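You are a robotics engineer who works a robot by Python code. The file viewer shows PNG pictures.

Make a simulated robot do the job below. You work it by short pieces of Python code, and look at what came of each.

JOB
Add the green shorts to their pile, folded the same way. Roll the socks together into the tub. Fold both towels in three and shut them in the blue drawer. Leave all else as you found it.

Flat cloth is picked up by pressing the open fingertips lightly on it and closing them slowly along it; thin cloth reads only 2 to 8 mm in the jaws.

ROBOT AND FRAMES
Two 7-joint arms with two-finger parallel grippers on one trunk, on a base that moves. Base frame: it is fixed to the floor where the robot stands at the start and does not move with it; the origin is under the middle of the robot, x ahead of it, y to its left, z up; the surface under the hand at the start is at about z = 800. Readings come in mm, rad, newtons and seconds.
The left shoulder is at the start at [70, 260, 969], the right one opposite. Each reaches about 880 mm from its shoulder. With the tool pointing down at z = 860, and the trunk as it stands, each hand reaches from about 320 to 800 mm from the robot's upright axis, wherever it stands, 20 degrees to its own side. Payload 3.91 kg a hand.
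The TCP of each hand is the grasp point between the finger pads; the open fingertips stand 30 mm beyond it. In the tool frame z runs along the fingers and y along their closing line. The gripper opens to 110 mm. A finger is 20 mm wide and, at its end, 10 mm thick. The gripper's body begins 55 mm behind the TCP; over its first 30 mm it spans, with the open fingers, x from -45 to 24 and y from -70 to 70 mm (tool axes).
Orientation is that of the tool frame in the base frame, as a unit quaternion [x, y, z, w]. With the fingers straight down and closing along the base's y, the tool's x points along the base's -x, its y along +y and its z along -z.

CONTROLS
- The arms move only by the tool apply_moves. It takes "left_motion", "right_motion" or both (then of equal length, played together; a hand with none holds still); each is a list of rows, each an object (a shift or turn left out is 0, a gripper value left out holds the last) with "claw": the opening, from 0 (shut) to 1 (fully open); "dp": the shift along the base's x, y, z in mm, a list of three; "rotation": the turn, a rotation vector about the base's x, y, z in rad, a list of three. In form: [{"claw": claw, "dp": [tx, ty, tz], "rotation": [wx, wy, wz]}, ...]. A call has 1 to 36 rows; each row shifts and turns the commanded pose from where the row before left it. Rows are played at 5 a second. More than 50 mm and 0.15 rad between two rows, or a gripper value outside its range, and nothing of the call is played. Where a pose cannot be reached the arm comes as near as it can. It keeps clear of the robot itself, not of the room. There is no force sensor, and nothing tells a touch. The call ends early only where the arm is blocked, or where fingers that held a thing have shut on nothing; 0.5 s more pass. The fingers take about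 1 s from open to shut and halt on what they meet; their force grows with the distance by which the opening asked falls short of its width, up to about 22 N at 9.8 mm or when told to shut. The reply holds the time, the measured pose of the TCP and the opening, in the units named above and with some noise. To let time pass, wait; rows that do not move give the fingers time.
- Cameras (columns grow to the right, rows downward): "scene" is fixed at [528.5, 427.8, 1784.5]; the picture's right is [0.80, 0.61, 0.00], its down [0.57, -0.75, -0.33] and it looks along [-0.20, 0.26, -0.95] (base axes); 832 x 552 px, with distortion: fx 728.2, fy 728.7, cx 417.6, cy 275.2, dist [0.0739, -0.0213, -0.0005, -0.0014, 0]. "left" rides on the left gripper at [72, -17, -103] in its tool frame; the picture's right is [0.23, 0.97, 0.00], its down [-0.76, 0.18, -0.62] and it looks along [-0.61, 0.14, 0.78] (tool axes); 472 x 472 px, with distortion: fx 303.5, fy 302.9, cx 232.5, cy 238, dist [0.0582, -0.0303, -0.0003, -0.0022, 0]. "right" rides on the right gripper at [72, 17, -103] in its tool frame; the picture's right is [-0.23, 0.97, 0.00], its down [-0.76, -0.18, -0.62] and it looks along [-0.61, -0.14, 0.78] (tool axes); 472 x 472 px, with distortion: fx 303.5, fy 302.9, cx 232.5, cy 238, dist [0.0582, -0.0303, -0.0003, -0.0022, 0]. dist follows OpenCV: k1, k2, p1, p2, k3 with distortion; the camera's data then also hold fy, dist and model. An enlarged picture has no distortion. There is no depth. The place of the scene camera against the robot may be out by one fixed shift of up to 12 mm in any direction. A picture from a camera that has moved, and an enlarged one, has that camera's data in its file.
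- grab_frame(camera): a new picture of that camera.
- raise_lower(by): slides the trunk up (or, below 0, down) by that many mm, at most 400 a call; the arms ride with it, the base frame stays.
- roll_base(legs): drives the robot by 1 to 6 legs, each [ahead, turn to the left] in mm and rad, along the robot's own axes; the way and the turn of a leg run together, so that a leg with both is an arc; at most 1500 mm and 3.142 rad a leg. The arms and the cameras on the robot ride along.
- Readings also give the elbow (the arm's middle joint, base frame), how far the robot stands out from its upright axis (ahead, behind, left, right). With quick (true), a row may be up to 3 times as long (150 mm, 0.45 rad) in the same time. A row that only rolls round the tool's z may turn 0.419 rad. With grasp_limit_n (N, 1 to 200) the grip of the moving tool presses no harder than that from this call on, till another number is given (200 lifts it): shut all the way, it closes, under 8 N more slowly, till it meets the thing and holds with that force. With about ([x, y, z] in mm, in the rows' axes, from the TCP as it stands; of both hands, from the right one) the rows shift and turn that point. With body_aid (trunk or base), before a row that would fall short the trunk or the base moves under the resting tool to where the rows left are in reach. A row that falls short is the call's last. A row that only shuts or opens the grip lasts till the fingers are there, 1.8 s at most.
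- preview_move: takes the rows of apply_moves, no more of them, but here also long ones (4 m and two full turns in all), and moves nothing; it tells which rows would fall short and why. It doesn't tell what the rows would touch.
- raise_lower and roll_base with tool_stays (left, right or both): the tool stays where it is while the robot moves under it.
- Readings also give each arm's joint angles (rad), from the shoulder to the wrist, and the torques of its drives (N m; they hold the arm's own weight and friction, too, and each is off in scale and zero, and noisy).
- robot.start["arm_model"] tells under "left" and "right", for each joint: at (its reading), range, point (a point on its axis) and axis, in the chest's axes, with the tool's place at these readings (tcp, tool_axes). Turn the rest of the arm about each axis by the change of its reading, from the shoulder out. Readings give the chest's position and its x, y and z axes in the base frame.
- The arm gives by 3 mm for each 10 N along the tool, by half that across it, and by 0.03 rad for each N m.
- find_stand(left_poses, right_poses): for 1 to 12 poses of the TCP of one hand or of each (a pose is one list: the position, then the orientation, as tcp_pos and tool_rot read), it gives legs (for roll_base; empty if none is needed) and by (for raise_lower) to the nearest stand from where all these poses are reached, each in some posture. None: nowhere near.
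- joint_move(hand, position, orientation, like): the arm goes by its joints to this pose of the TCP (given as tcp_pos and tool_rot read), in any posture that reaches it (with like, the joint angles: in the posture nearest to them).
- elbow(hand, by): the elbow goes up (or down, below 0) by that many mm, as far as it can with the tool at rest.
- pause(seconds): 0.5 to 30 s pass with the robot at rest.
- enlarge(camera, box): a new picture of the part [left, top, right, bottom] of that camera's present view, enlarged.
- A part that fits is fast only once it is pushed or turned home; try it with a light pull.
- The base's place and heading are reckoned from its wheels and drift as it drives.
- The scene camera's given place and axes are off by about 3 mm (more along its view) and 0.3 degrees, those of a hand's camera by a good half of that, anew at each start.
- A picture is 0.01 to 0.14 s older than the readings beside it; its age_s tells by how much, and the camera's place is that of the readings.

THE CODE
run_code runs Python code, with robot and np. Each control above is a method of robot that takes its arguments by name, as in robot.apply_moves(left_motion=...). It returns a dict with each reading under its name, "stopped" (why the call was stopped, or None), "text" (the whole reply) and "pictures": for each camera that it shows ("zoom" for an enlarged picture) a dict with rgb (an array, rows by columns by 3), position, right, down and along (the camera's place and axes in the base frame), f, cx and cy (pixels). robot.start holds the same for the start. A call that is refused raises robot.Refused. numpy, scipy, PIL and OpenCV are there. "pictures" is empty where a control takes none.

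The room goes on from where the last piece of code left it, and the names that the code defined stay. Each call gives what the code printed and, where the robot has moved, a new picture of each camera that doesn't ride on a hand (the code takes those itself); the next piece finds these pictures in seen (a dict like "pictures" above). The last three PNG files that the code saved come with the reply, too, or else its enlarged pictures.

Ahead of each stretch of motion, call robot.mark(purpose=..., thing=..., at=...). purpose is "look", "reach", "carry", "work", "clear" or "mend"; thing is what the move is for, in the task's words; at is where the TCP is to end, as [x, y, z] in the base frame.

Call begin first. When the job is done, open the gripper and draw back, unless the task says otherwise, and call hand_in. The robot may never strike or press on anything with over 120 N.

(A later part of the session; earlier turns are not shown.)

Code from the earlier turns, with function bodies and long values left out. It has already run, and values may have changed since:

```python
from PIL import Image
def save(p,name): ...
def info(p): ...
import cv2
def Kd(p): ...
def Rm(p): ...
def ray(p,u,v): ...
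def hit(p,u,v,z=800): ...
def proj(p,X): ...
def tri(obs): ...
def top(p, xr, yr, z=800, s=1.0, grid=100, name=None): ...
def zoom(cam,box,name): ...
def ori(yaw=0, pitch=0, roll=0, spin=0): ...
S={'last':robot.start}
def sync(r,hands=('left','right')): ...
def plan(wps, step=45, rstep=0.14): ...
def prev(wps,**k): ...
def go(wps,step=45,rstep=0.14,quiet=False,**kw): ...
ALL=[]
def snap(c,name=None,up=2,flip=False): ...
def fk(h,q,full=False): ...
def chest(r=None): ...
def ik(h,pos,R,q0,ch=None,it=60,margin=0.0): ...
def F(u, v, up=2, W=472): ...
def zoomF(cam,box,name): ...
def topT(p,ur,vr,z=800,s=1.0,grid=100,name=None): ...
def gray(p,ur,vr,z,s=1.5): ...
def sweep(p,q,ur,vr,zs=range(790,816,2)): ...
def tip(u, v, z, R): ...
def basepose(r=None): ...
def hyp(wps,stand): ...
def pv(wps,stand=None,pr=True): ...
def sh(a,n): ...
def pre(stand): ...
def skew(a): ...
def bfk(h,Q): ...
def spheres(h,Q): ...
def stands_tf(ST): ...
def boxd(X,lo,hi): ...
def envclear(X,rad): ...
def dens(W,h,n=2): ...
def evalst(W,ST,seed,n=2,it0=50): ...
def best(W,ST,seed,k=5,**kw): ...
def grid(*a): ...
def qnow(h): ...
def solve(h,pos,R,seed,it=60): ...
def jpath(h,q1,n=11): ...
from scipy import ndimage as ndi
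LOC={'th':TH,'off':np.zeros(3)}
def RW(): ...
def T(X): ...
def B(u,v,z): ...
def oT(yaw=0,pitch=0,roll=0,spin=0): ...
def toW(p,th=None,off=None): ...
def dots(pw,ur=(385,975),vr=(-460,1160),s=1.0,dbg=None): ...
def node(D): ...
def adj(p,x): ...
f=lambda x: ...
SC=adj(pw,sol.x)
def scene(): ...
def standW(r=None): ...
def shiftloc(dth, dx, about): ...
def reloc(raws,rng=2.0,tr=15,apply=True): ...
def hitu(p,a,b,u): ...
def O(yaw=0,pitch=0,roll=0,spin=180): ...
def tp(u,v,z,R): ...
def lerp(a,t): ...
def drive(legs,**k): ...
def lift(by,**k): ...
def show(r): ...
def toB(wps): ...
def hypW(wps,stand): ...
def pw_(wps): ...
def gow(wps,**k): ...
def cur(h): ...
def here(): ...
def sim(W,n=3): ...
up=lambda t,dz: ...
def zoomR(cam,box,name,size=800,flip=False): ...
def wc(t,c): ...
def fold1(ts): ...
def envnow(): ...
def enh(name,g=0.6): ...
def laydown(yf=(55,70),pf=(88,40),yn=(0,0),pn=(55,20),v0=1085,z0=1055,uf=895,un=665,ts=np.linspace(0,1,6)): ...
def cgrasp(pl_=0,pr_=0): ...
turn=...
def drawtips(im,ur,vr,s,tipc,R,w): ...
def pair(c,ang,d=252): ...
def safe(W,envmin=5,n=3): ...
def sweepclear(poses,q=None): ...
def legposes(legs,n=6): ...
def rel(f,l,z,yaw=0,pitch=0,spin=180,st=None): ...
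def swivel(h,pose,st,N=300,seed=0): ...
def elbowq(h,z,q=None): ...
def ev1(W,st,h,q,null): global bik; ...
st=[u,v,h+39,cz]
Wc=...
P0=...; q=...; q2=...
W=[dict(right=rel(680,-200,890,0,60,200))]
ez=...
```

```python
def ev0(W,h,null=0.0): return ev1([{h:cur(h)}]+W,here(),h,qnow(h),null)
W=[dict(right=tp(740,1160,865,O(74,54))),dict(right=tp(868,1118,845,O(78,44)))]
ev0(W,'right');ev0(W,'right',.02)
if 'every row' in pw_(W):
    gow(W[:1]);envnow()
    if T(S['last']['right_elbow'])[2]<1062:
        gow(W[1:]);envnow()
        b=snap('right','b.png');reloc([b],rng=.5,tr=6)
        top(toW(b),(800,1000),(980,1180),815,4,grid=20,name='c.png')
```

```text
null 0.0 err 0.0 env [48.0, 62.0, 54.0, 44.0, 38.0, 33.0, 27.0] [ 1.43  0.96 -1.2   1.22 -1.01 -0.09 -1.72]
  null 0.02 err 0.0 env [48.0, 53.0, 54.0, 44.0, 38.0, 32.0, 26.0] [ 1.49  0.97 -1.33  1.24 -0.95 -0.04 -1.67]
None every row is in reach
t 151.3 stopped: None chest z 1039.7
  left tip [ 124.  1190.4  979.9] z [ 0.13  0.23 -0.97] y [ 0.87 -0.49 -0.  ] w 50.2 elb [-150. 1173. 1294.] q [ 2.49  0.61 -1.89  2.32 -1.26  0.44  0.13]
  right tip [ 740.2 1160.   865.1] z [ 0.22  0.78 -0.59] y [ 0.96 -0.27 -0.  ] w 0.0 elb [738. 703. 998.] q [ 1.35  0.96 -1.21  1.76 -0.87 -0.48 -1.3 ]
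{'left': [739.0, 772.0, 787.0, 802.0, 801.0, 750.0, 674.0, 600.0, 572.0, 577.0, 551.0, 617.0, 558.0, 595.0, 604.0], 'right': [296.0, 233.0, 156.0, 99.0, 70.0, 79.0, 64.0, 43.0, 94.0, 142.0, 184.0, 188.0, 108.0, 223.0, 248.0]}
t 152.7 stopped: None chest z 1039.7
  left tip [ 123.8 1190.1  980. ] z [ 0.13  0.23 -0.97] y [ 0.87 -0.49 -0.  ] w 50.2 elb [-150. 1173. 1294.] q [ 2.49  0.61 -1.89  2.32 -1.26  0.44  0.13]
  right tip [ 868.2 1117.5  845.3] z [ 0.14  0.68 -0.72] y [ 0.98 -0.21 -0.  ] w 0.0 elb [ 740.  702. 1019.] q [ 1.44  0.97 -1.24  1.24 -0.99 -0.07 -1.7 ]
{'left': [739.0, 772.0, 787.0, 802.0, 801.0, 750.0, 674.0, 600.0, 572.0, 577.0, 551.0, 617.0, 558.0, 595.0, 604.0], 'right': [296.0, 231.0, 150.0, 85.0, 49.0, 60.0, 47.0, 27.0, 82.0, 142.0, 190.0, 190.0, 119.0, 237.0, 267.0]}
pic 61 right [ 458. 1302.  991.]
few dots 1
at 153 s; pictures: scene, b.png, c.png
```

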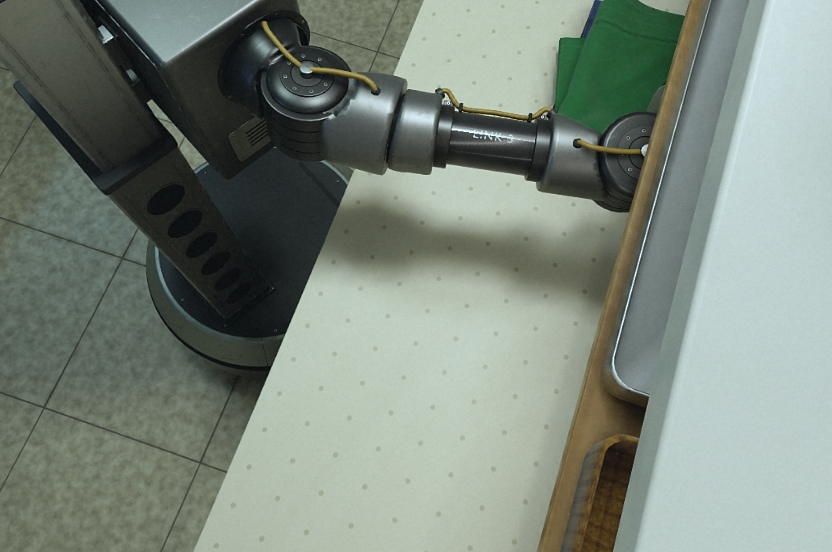

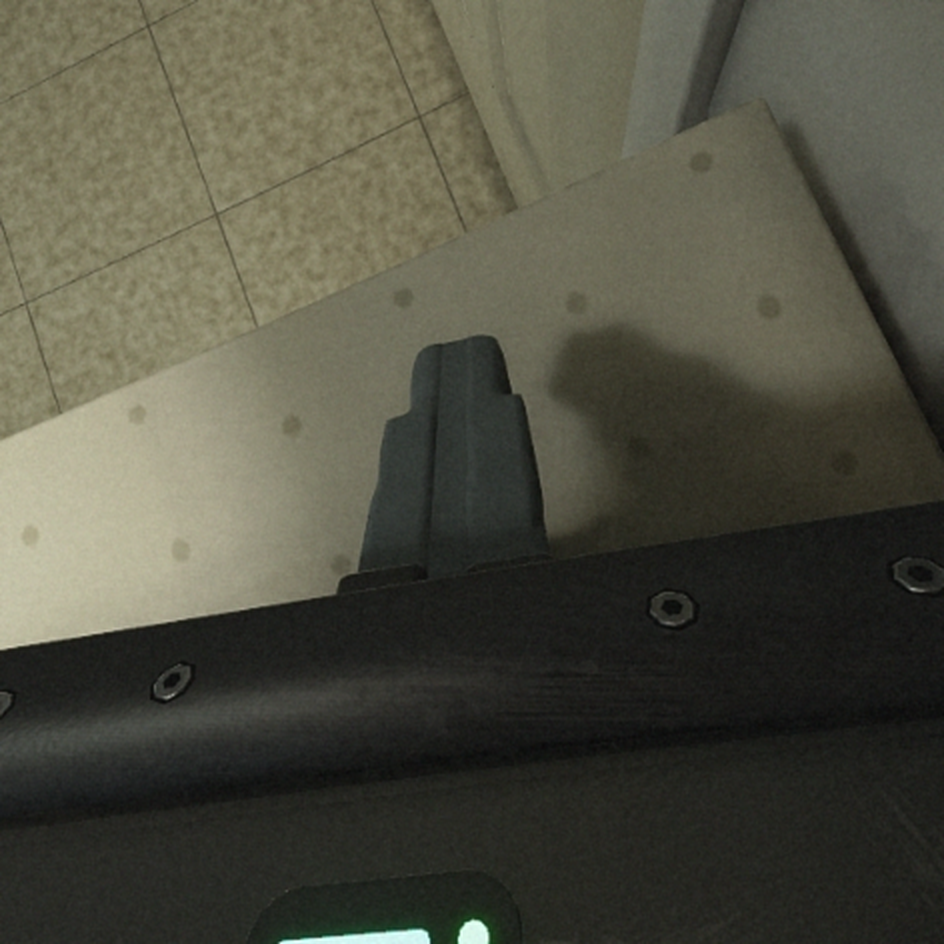

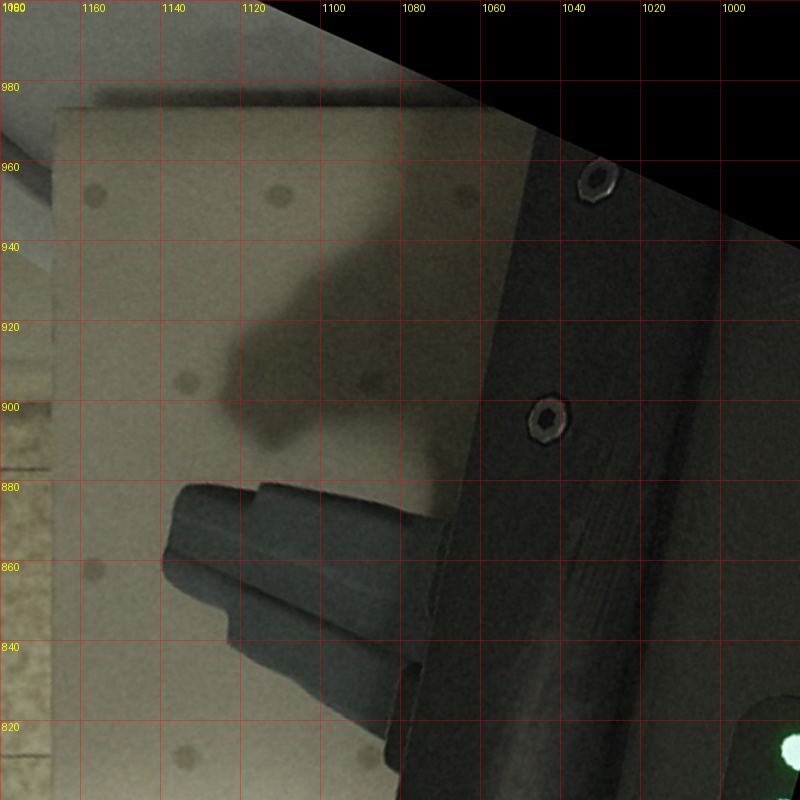

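```python
def dots(pw,ur=(385,975),vr=(-460,1180),s=1.0,dbg=None):
    a=np.array(top(pw,ur,vr,800,s,grid=0)).astype(np.float32)
    g=np.log(a.sum(2)+10); bg=cv2.medianBlur(a.astype(np.uint8),17).astype(np.float32)
    e=np.log(bg.sum(2)+10)-g;d=cv2.GaussianBlur(e,(0,0),1.8*s)
    mx=bg.max(2);sat=(mx-bg.min(2))/(mx+1)
    ok=(mx>60)&(sat<0.36)&(bg[...,0]>bg[...,2]+4)&(bg[...,0]>bg[...,1]*.9)
    sm=cv2.GaussianBlur(np.abs(e),(0,0),1.2);ring=np.zeros((21,21),np.uint8);cv2.circle(ring,(10,10),9,1,2)
    ok&=cv2.dilate(sm,ring)<0.045
    sm=cv2.GaussianBlur(g,(0,0),1.5);ok&=(cv2.dilate(sm,ring)-cv2.erode(sm,ring))<0.25
    pk=(d==ndi.maximum_filter(d,15))&(d>0.04)&(d<0.4)&ok
    out=[]
    for i,j in zip(*np.nonzero(pk)):
        if i<6 or j<6 or i>d.shape[0]-7 or j>d.shape[1]-7: continue
        w=np.maximum(d[i-6:i+7,j-6:j+7]-d[i,j]*.4,0);ci,cj=ndi.center_of_mass(w)
        out.append((ur[1]-(i-6+ci)/s,vr[1]-(j-6+cj)/s))
    return np.array(out).reshape(-1,2)
D=dots(toW(b));print(D.round(1).tolist(),(D-node(D)).round(1).tolist())
reloc([b],rng=.5,tr=6)
W=[dict(right=tp(884,1082,846,O(80,33)))]
ev0(W,'right');ev0(W,'right',.02)
if 'every row' in pw_(W):
    gow(W);envnow()
    b2=snap('right','b.png');zc2=zoomR('right',[160,140,330,310],'a.png');enh('a.png',.7)
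    top(toW(b2),(800,1000),(980,1180),815,4,grid=20,name='c.png')
```

```text
[[957.3, 1113.2], [856.0, 1163.8], [805.1, 1138.6], [754.7, 1164.1], [754.4, 1113.8]] [[0.0, -4.5], [-1.3, -3.9], [-2.2, -4.1], [-2.6, -3.6], [-2.9, -3.9]]
reloc dots 5 / 5 dth 0.18 shift [3.3 1.7] rms 0.77
  stand [106. 710.] 60.5
  null 0.0 err 0.0 env [27.0, 13.0, 1.0, -11.0] [ 1.58  0.91 -1.32  1.04 -1.23  0.01 -1.81]
  null 0.02 err 0.0 env [27.0, 13.0, 1.0, -11.0] [ 1.62  0.92 -1.42  1.05 -1.19  0.05 -1.77]
None every row is in reach
t 153.7 stopped: None chest z 1039.7
  left tip [ 125.9 1191.9  980. ] z [ 0.13  0.23 -0.97] y [ 0.87 -0.49 -0.  ] w 50.2 elb [-148. 1175. 1294.] q [ 2.49  0.61 -1.89  2.32 -1.26  0.44  0.13]
  right tip [ 884.4 1081.8  845.8] z [ 0.09  0.54 -0.84] y [ 0.98 -0.17 -0.  ] w 0.0 elb [ 741.  724. 1048.] q [ 1.57  0.92 -1.32  1.05 -1.23  0.   -1.8 ]
{'left': [737.0, 769.0, 784.0, 800.0, 799.0, 748.0, 672.0, 598.0, 570.0, 576.0, 549.0, 615.0, 556.0, 593.0, 603.0], 'right': [292.0, 225.0, 141.0, 67.0, 20.0, 29.0, 12.0, -10.0, 55.0, 122.0, 175.0, 175.0, 112.0, 230.0, 264.0]}
pic 62 right [ 482. 1299.  997.]
at 154 s; pictures: scene, b.png, a.png, c.png
```

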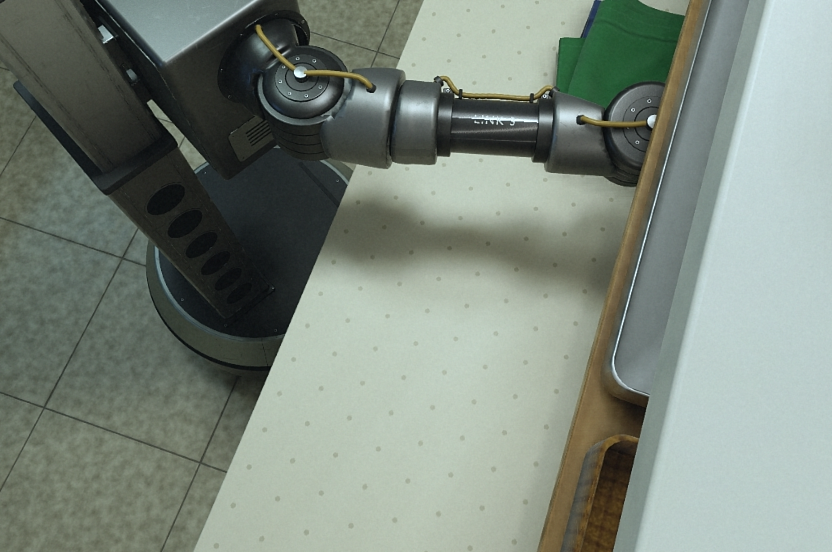

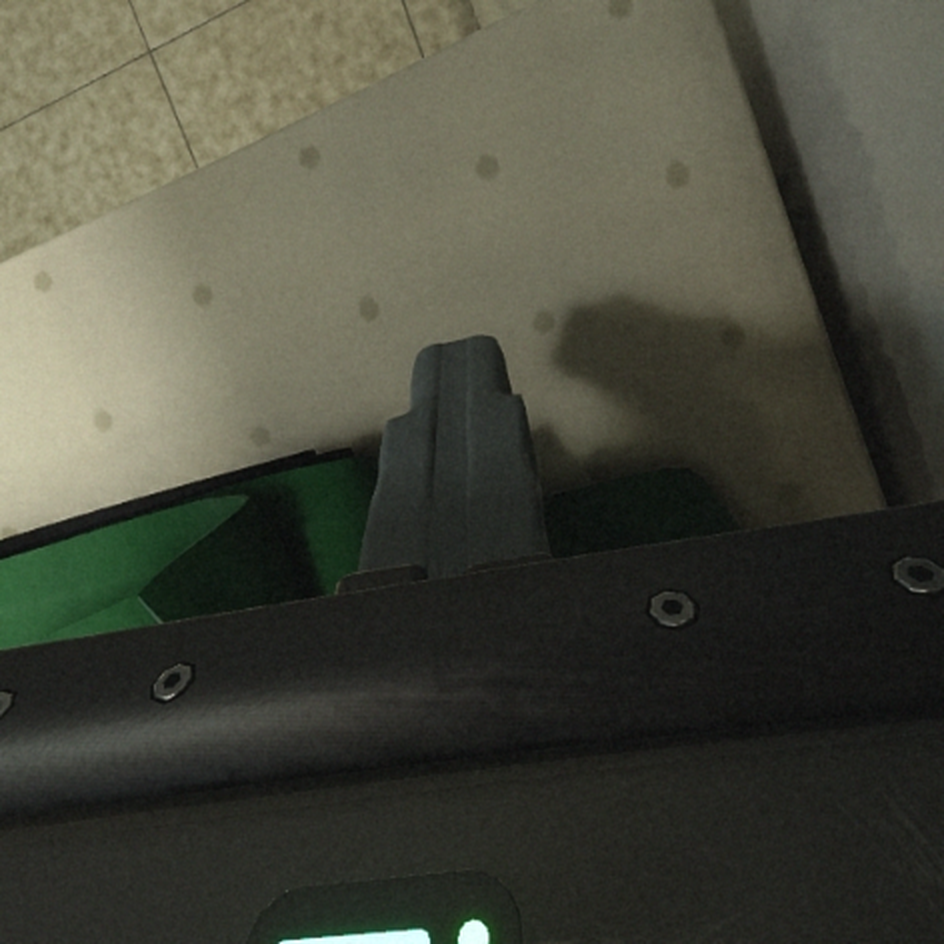

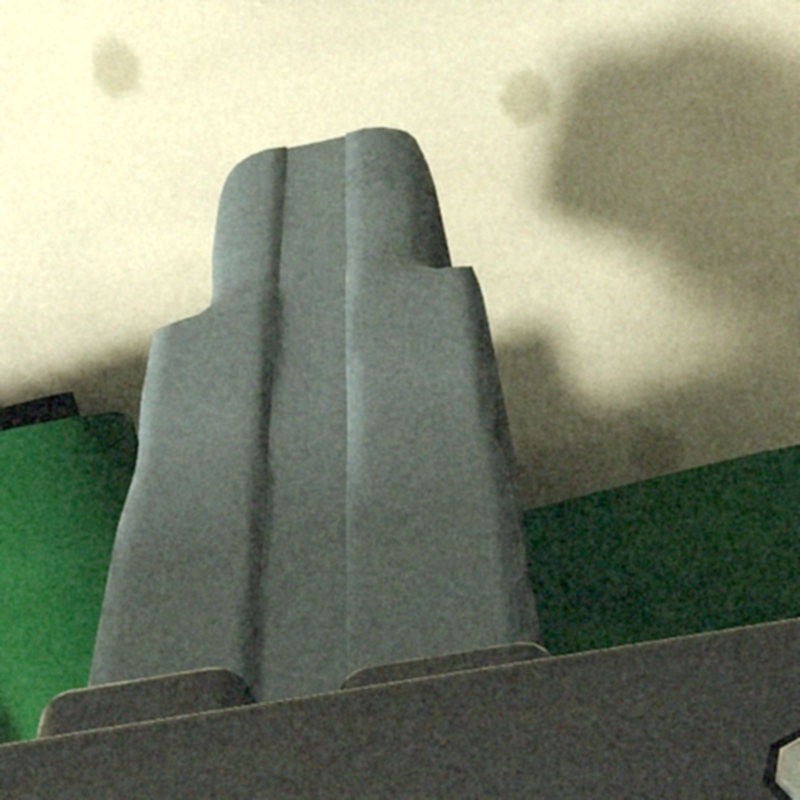

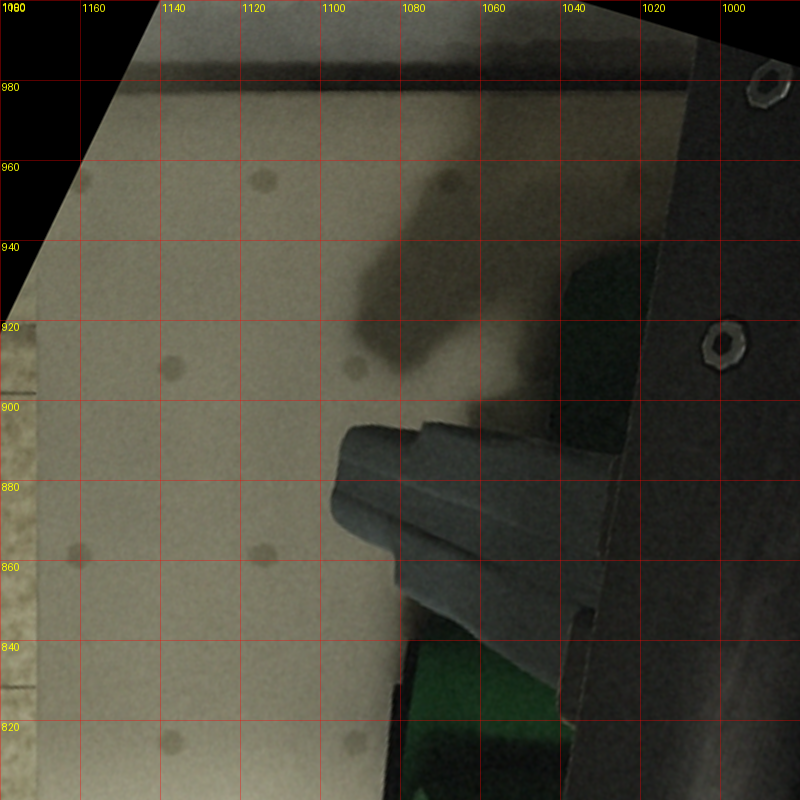

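```python
Rc=O(84,35)
gow([dict(right=tp(894,1074,844,Rc)+(.4,),n=3)]);envnow()
b2=snap('right','b.png');zc2=zoomR('right',[160,140,330,310],'a.png');enh('a.png',.7)
top(toW(b2),(800,1000),(980,1180),828,4,grid=20,name='c.png')
```

```text
t 154.8 stopped: None chest z 1039.7
  left tip [ 125.8 1192.   979.9] z [ 0.13  0.23 -0.97] y [ 0.87 -0.49  0.  ] w 50.2 elb [-148. 1174. 1294.] q [ 2.49  0.61 -1.89  2.32 -1.26  0.44  0.13]
  right tip [ 894.2 1073.6  843.8] z [ 0.06  0.57 -0.82] y [ 0.99 -0.1   0.  ] w 43.7 elb [ 742.  716. 1046.] q [ 1.57  0.94 -1.32  1.01 -1.2   0.08 -1.92]
{'left': [737.0, 769.0, 784.0, 800.0, 799.0, 748.0, 672.0, 598.0, 570.0, 576.0, 549.0, 615.0, 556.0, 593.0, 603.0], 'right': [292.0, 225.0, 140.0, 68.0, 22.0, 32.0, 17.0, -4.0, 60.0, 127.0, 179.0, 179.0, 115.0, 233.0, 266.0]}
pic 63 right [ 495. 1291.  994.]
at 155 s; pictures: scene, b.png, a.png, c.png
```

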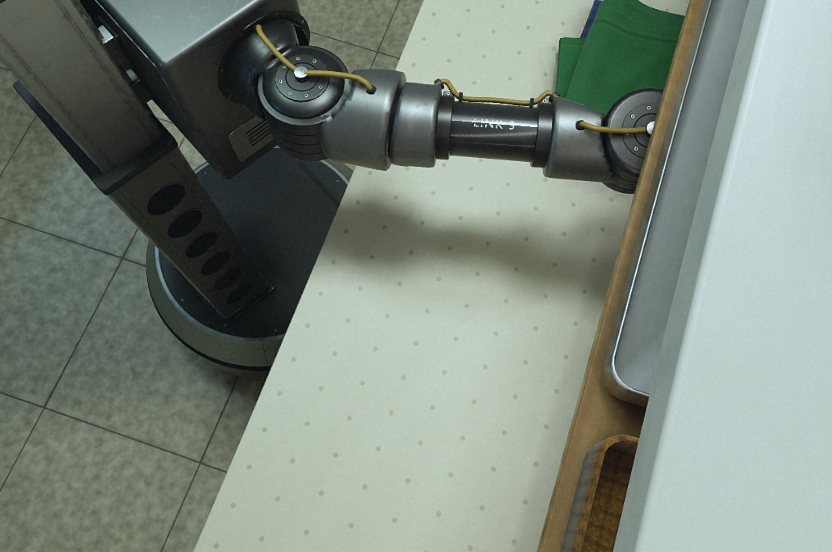

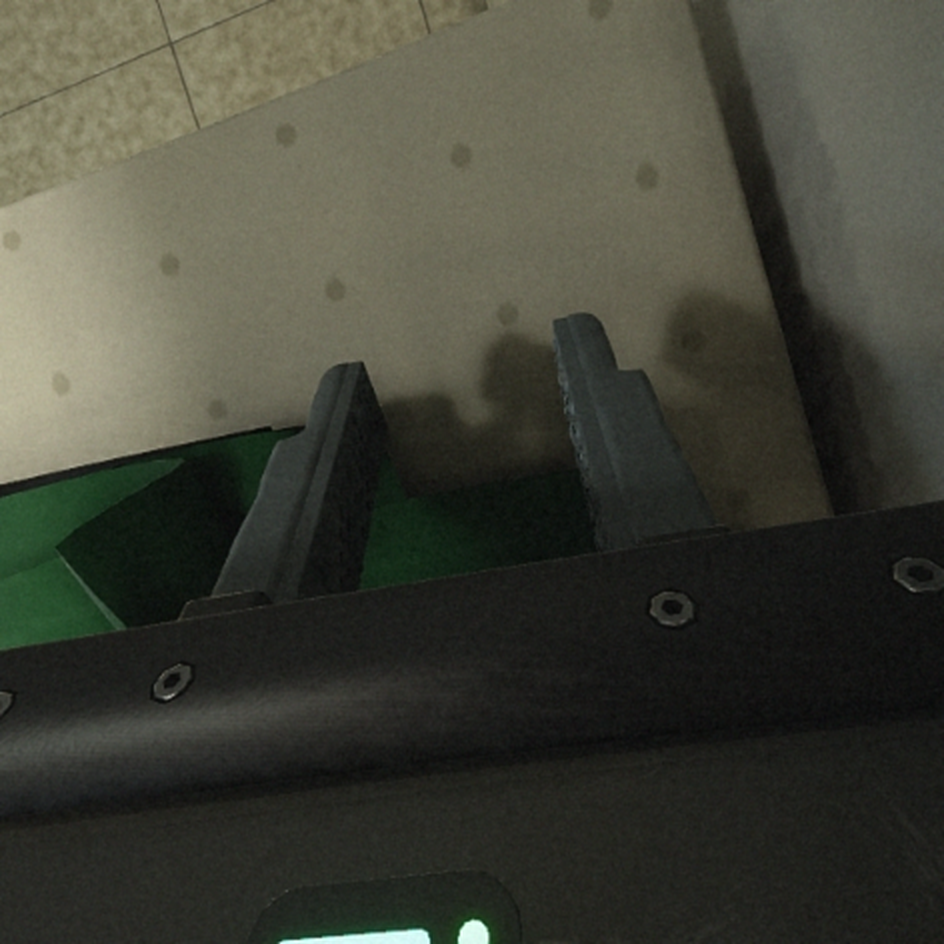

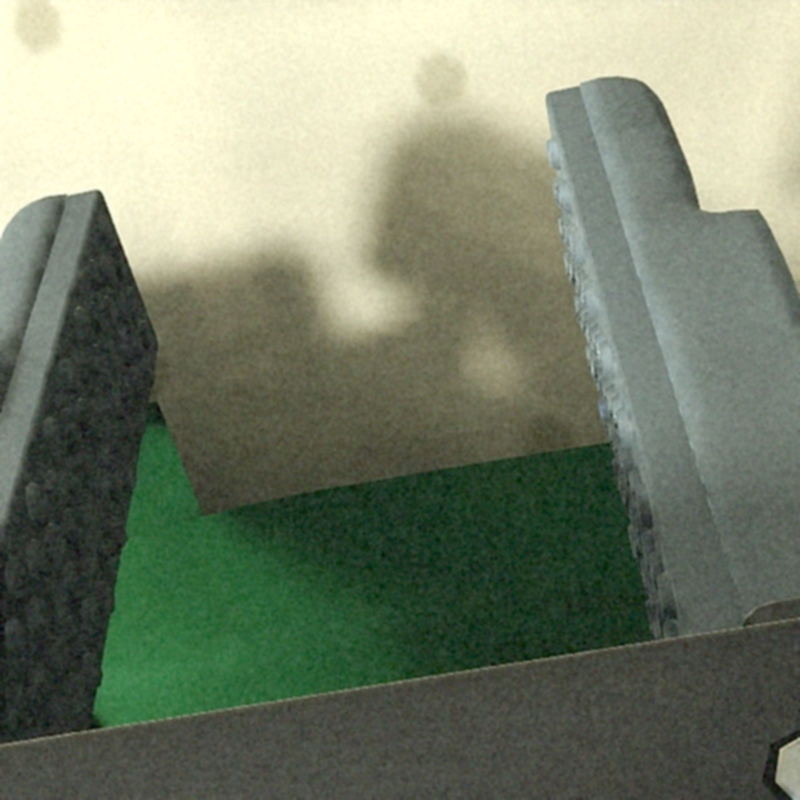

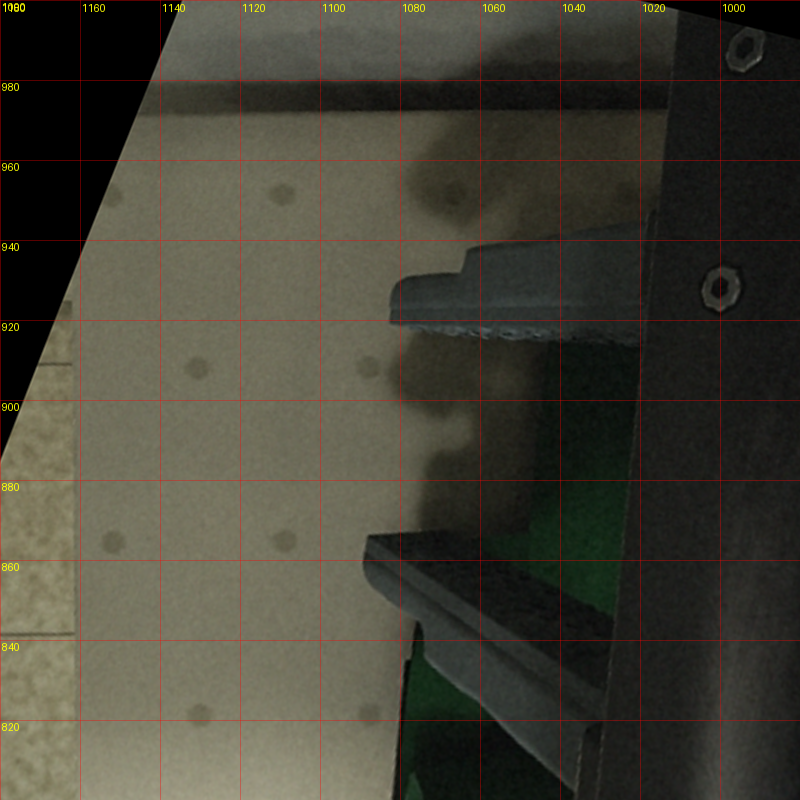

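```python
# picture 55 was taken before the last base turn; rebuild its table pose from the dots
def fitW(raw,pos_guess):
    best_=None
    for dth in np.arange(-1.6,1.7,.4):
        pass
LOCnow=dict(th=LOC['th'],off=LOC['off'].copy())
# undo the corrections made after the turn (0.18 deg reloc and the 2 % turn correction)
c=standW()[0];shiftloc(np.radians(-0.18),[-3.3,-1.7],c);shiftloc(np.radians(0.8),[0,0],standW()[0])
w55=toW(ALL[55]);w57=toW(ALL[57]);w58=toW(ALL[58]);LOC.update(LOCnow)
D=dots(w55);print((D-node(D)).round(1).tolist())
s=scene();zs=robot.enlarge(camera='scene',box=[530,0,690,170])['pictures']['zoom']
def zw(z): q=dict(SC);q.update(f=z['f'],fy=z['f'],cx=z['cx'],cy=z['cy'],dist=None,rgb=z['rgb']);return q
k=832/800
print(tri([(zw(zs),243*k,117*k),(w55,103/2,447/2)]))
print(tri([(zw(zs),322*k,117*k),(w55,74/2,346/2)]))
print(hit(w55,103/2,447/2,815),hit(zw(zs),243*k,117*k,815),hit(w55,103/2,447/2,800),hit(zw(zs),243*k,117*k,800))
Image.fromarray(ALL[58]['rgb']).crop((60,230,220,330)).resize((960,600),Image.LANCZOS).save('a.png')
```

```text
[[-2.7, -0.8], [-2.2, -2.6], [-2.2, -1.2], [-2.2, -0.8], [-1.5, -2.4], [-1.8, -1.5], [-2.0, -1.0], [-2.1, 0.0], [-1.5, -2.4], [-1.4, -0.8], [-1.6, -0.6], [-0.9, -1.3], [-1.0, -0.6], [-1.0, 0.2], [-0.4, -2.9], [-0.4, -0.7], [-0.3, -0.4]]
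(array([612.45910796, 975.6024826 , 848.90101987]), [0.36880622114921086, 0.3688062211494149])
(array([648.04648885, 989.4881853 , 846.40601396]), [1.0813919569451143, 1.0813919569451682])
[612.29877781 989.41650714 815.        ] [ 611.83323829 1002.26213775  815.        ] [612.3901901  995.54692785 800.        ] [ 611.39421584 1014.03716814  800.        ]
at 155 s; pictures: a.png
```

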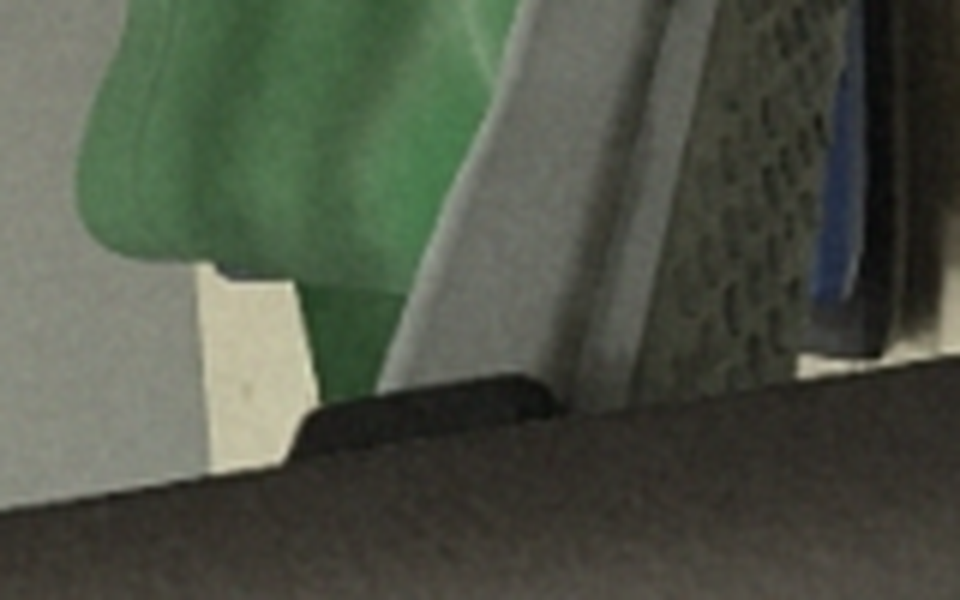

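```python
Rl=O(0,64,0,90)
W=[dict(right=tp(860,1125,850,O(80,46))+(.4,),left=tp(330,1100,930,O(30,35,0,140))),
   dict(right=tp(740,1165,880,O(74,58)),left=tp(500,1010,885,O(10,55,0,105))+(.4,))]
W2=[dict(left=tp(585,966,858,Rl)+(.35,))]
r=sim(W+W2);pw_(W+W2);ev0([dict(right=w['right']) for w in W],'right')
```

```text
arms [360.0, 289.0, 151.0, 93.0]
left err [0.0, 0.0, 0.0, 0.0] env [352.0, 213.0, 98.0, 55.0] min [55.] q end [ 1.71 -0.21 -1.86  1.77 -0.38 -0.75 -2.55]
right err [0.0, 0.0, 0.0, 0.0] env [-4.0, 28.0, 45.0, 45.0] min [-4.] q end [ 1.45  0.99 -1.38  1.8  -0.73 -0.5  -1.28]
None every row is in reach
  null 0.0 err 0.0 env [-4.0, 6.0, 17.0, 29.0, 35.0, 40.0, 46.0] [ 1.31  0.97 -1.16  1.79 -0.82 -0.53 -1.34]
at 155 s; pictures: scene
```

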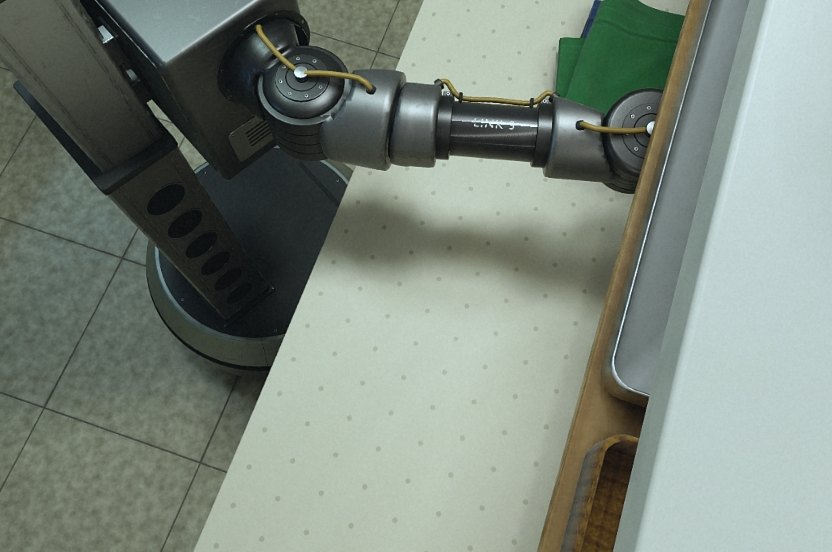

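```python
W[0]['right']=tp(870,1135,858,O(80,47))+(.4,)
robot.mark(purpose='mend',thing='straighten the skewed lowest leg of the green shorts',at=B(600,966,858).tolist())
gow(W+W2);envnow()
a=snap('left','a.png');zoomR('left',[140,100,330,290],'b.png')
```

```text
t 159.1 stopped: None chest z 1040.0
  left tip [586.2 965.7 857.7] z [ 0.9  -0.   -0.44] y [-0.44  0.   -0.9 ] w 40.1 elb [ 197. 1144. 1119.] q [ 1.83 -0.26 -1.99  1.78 -0.29 -0.73 -2.43]
  right tip [ 740.3 1164.6  879.4] z [ 0.23  0.81 -0.53] y [ 0.96 -0.28  0.  ] w 43.7 elb [742. 699. 995.] q [ 1.33  0.98 -1.18  1.8  -0.81 -0.53 -1.33]
{'left': [737.0, 687.0, 615.0, 543.0, 455.0, 430.0, 384.0, 341.0, 330.0, 310.0, 332.0, 260.0, 318.0, 297.0, 301.0], 'right': [292.0, 230.0, 154.0, 100.0, 73.0, 82.0, 67.0, 46.0, 93.0, 137.0, 176.0, 182.0, 99.0, 212.0, 236.0]}
pic 64 left [141. 990. 931.]
at 159 s; pictures: scene, a.png, b.png
```

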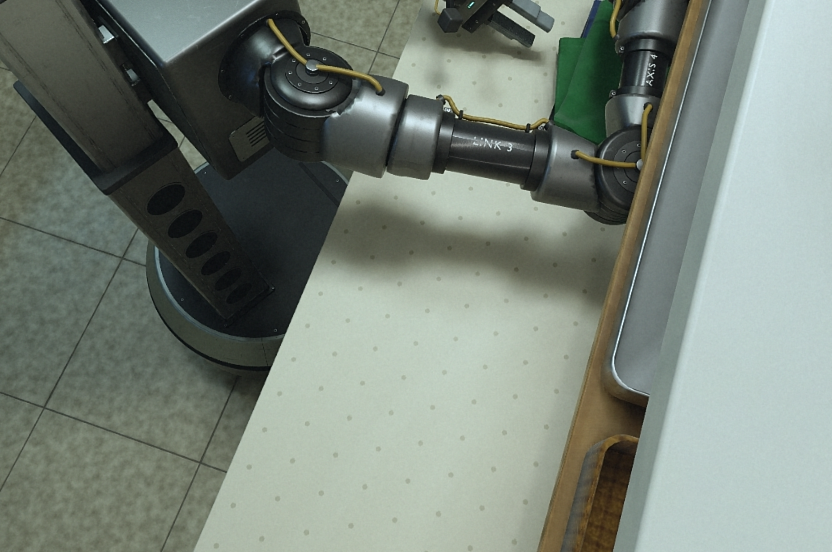

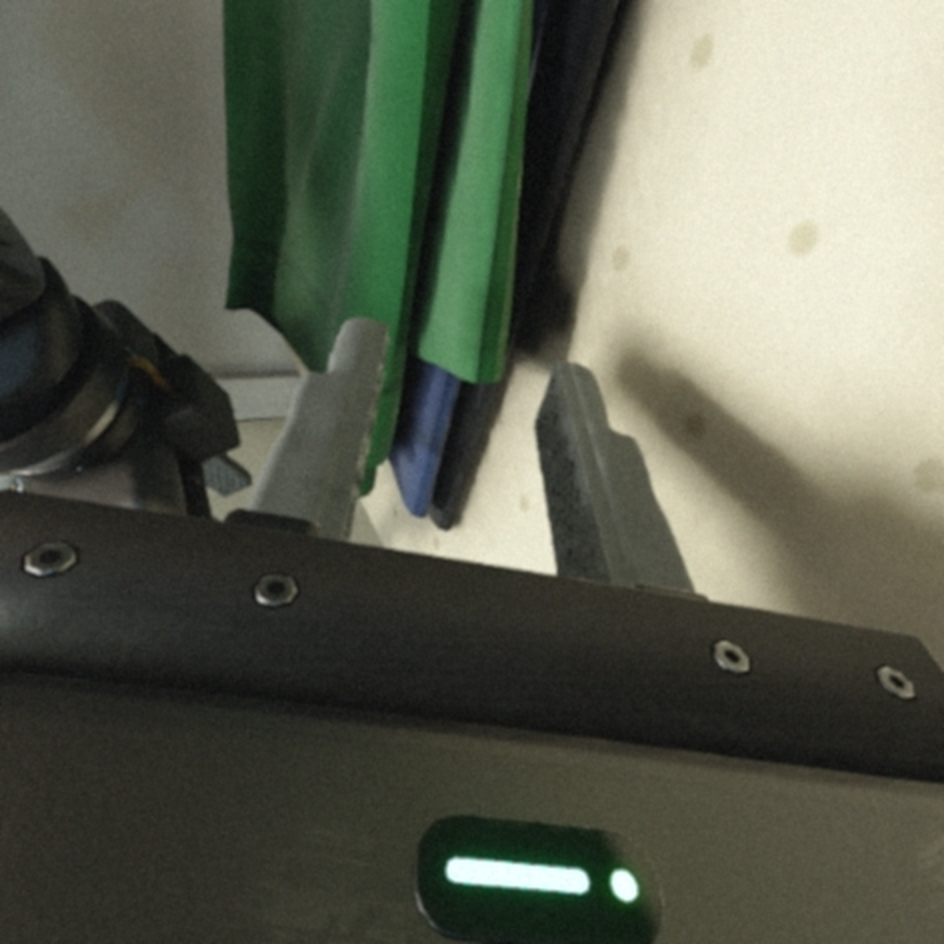

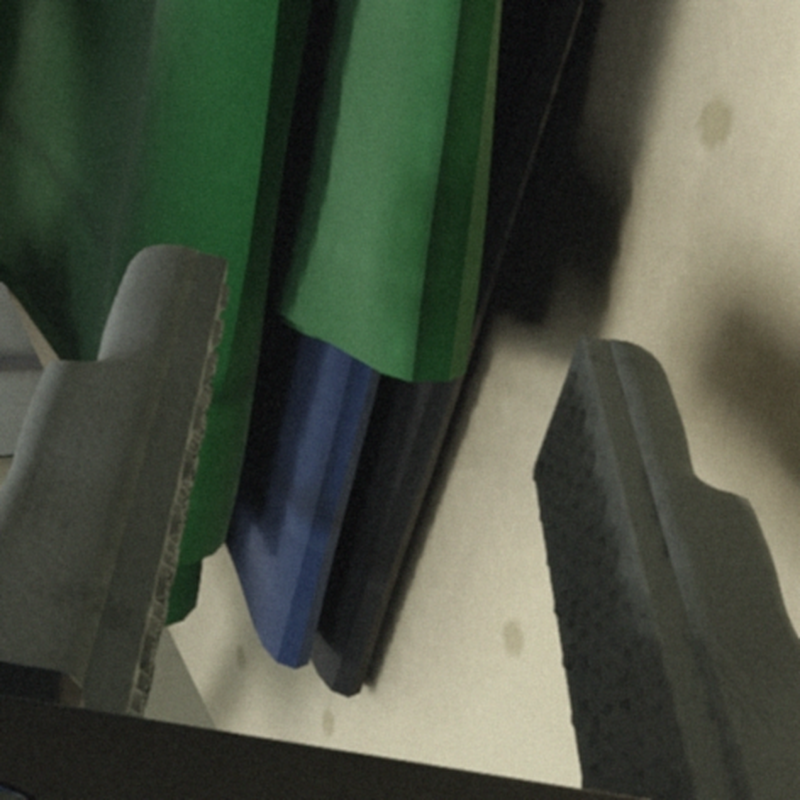

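```python
X,e=tri([(toW(a),245,190),(zw(zs),243*k,117*k)]);print(X.round(1),e)
zf=X[2]
W=[dict(left=tp(X[0]-8,X[1]-11,zf+6,Rl)+(.3,),n=1),dict(left=tp(X[0]+14,X[1]-11,zf-3,Rl)+(.27,),n=2),dict(left=(None,None,0),n=3)]
if 835<zf<855 and 'every row' in pw_(W):
    gow(W);a=snap('left','a.png')
```

```text
[612.6 985.6 832.8] [2.1102082685354997, 2.110208268535515]
at 159 s; pictures: none, as the robot has not moved
```

```python
W=[dict(left=tp(603,973,843,Rl)+(.3,),n=1),dict(left=tp(627,973,835,Rl)+(.27,),n=2),dict(left=(None,None,0),n=3),dict(left=(None,None,0),n=1)]
if 'every row' in pw_(W):
    gow(W);a=snap('left','a.png');zoomR('scene',[530,0,690,170],'b.png')
```

```text
None every row is in reach
t 175.5 stopped: None chest z 1040.0
  left tip [627.6 972.8 835. ] z [ 0.9  -0.   -0.44] y [-0.44 -0.   -0.9 ] w 2.5 elb [ 215. 1127. 1093.] q [ 1.76 -0.33 -2.03  1.58 -0.23 -0.63 -2.49]
  right tip [ 740.  1164.8  879.7] z [ 0.23  0.81 -0.53] y [ 0.96 -0.27  0.  ] w 43.7 elb [742. 699. 995.] q [ 1.33  0.98 -1.18  1.8  -0.81 -0.53 -1.33]
pic 65 left [ 178. 1011.  909.]
at 176 s; pictures: scene, a.png, b.png
```

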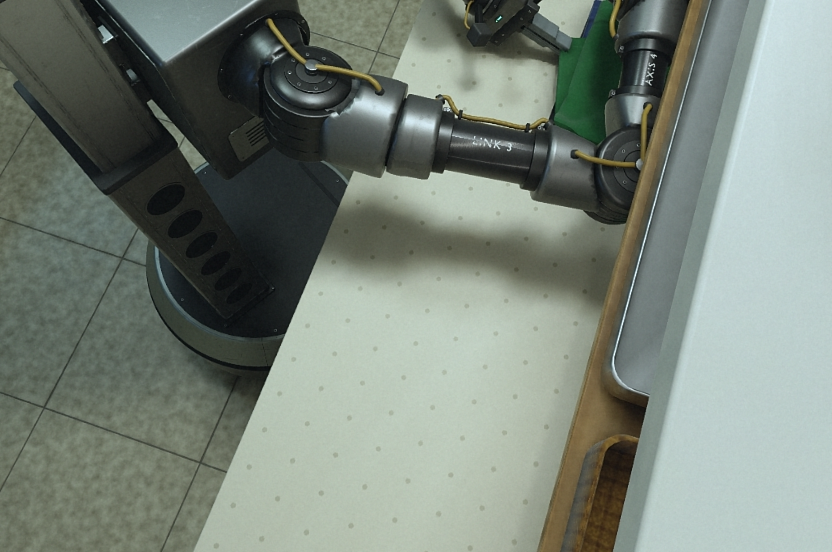

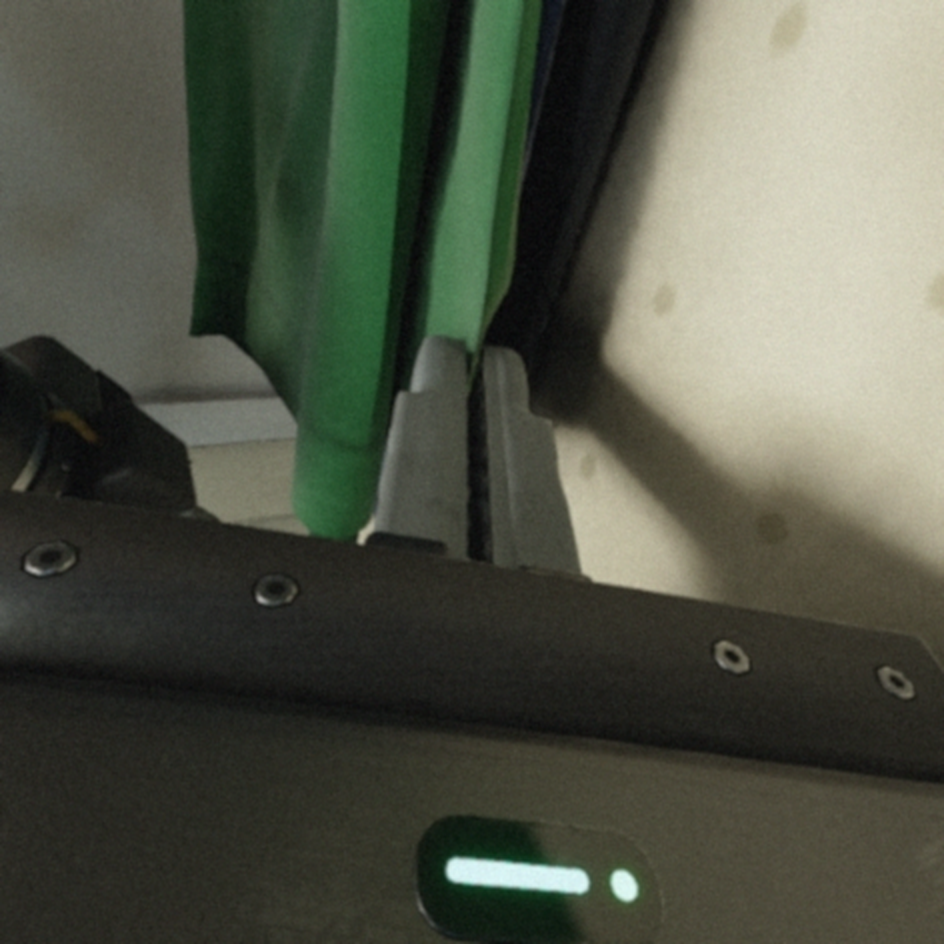

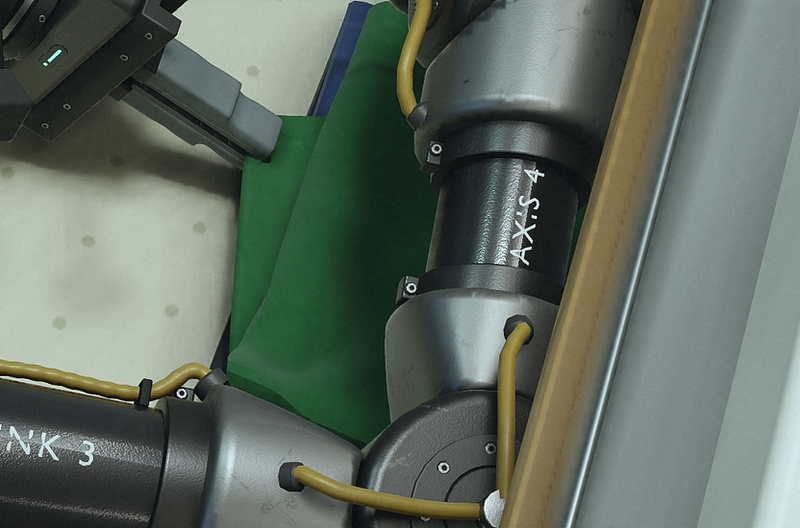

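```python
Rl2=O(-6,70,0,90)
W=[dict(left=tp(642,1001,847,Rl2),n=5)]
if 'every row' in pw_(W):
    gow(W);a=snap('left','a.png');zoomR('scene',[530,0,690,170],'b.png')
```

```text
None every row is in reach
t 177.6 stopped: None chest z 1040.0
  left tip [ 642.7 1001.7  846.6] z [ 0.93 -0.1  -0.34] y [-0.34  0.03 -0.94] w 2.5 elb [ 200. 1149. 1080.] q [ 1.73 -0.26 -2.12  1.5   0.06 -0.49 -2.7 ]
  right tip [ 740.1 1164.7  879.7] z [ 0.23  0.81 -0.53] y [ 0.96 -0.27  0.  ] w 43.7 elb [742. 699. 995.] q [ 1.33  0.98 -1.18  1.8  -0.81 -0.53 -1.33]
pic 66 left [ 164. 1051.  908.]
at 178 s; pictures: scene, a.png, b.png
```

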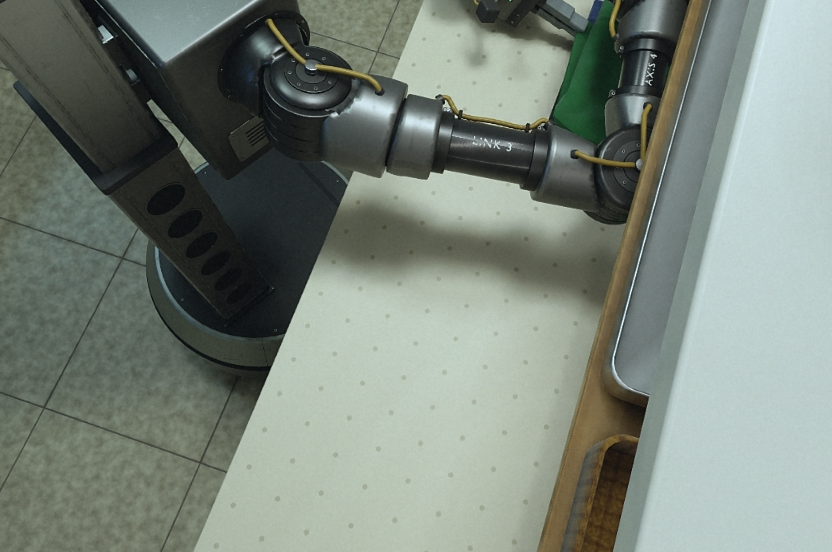

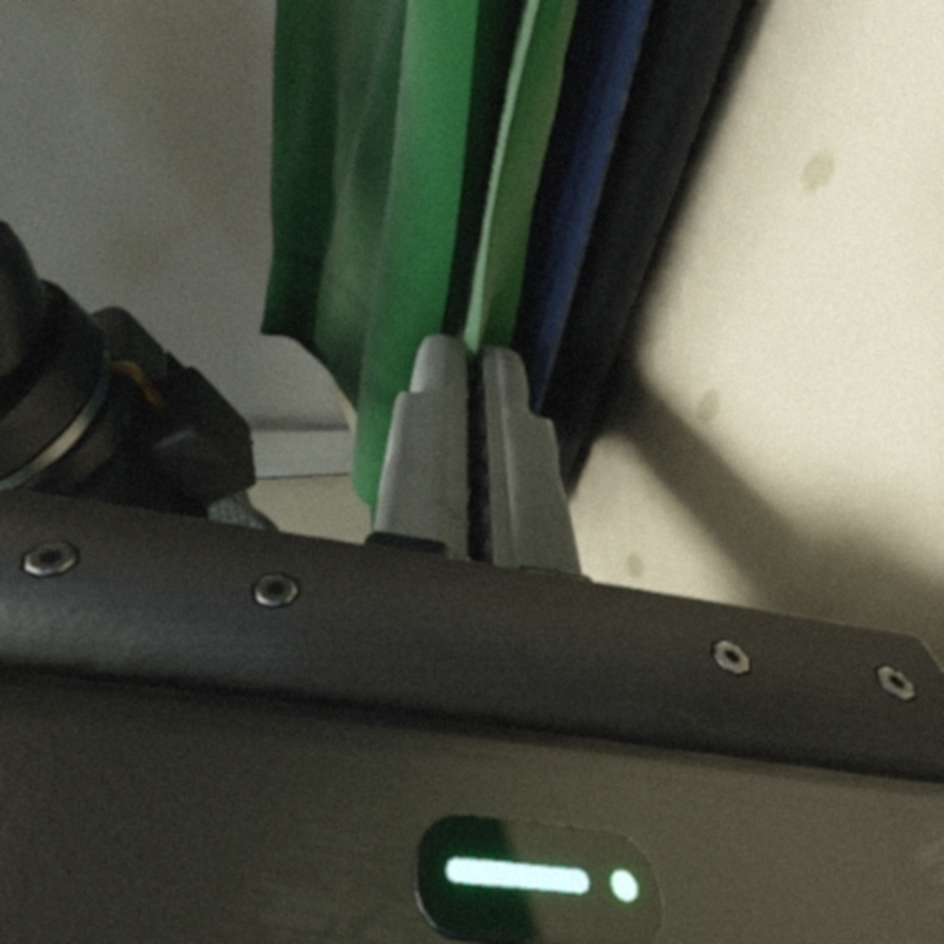

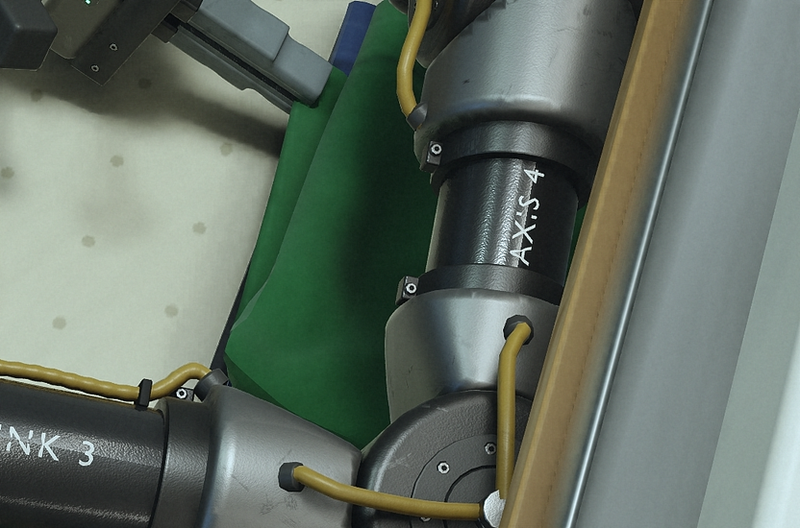

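```python
Rl3=O(-10,74,0,90)
W=[dict(left=tp(656,1012,847,Rl3),n=3)]
W2=[dict(left=(None,None,.12),n=1),dict(left=tp(610,1020,858,Rl3)+(.15,),n=2),dict(left=tp(500,1080,930,O(15,55,0,125))+(.45,))]
if 'every row' in pw_(W+W2):
    gow(W,quiet=True);robot.mark(purpose='clear',thing='green shorts on their pile',at=B(500,1080,950).tolist());gow(W2)
    a=snap('left','a.png');zoomR('scene',[530,0,690,170],'b.png')
```

```text
None every row is in reach
t 182.5 stopped: None chest z 1038.4
  left tip [ 500.8 1079.9  930. ] z [ 0.79  0.22 -0.57] y [-0.3  -0.68 -0.67] w 50.0 elb [ 118. 1176. 1202.] q [ 2.04 -0.03 -1.81  1.96 -0.82 -0.56 -1.36]
  right tip [ 739.9 1164.9  879.8] z [ 0.23  0.81 -0.53] y [ 0.96 -0.27  0.  ] w 43.7 elb [742. 699. 994.] q [ 1.33  0.98 -1.18  1.8  -0.82 -0.52 -1.32]
pic 67 left [  69. 1090. 1052.]
at 182 s; pictures: scene, a.png, b.png
```

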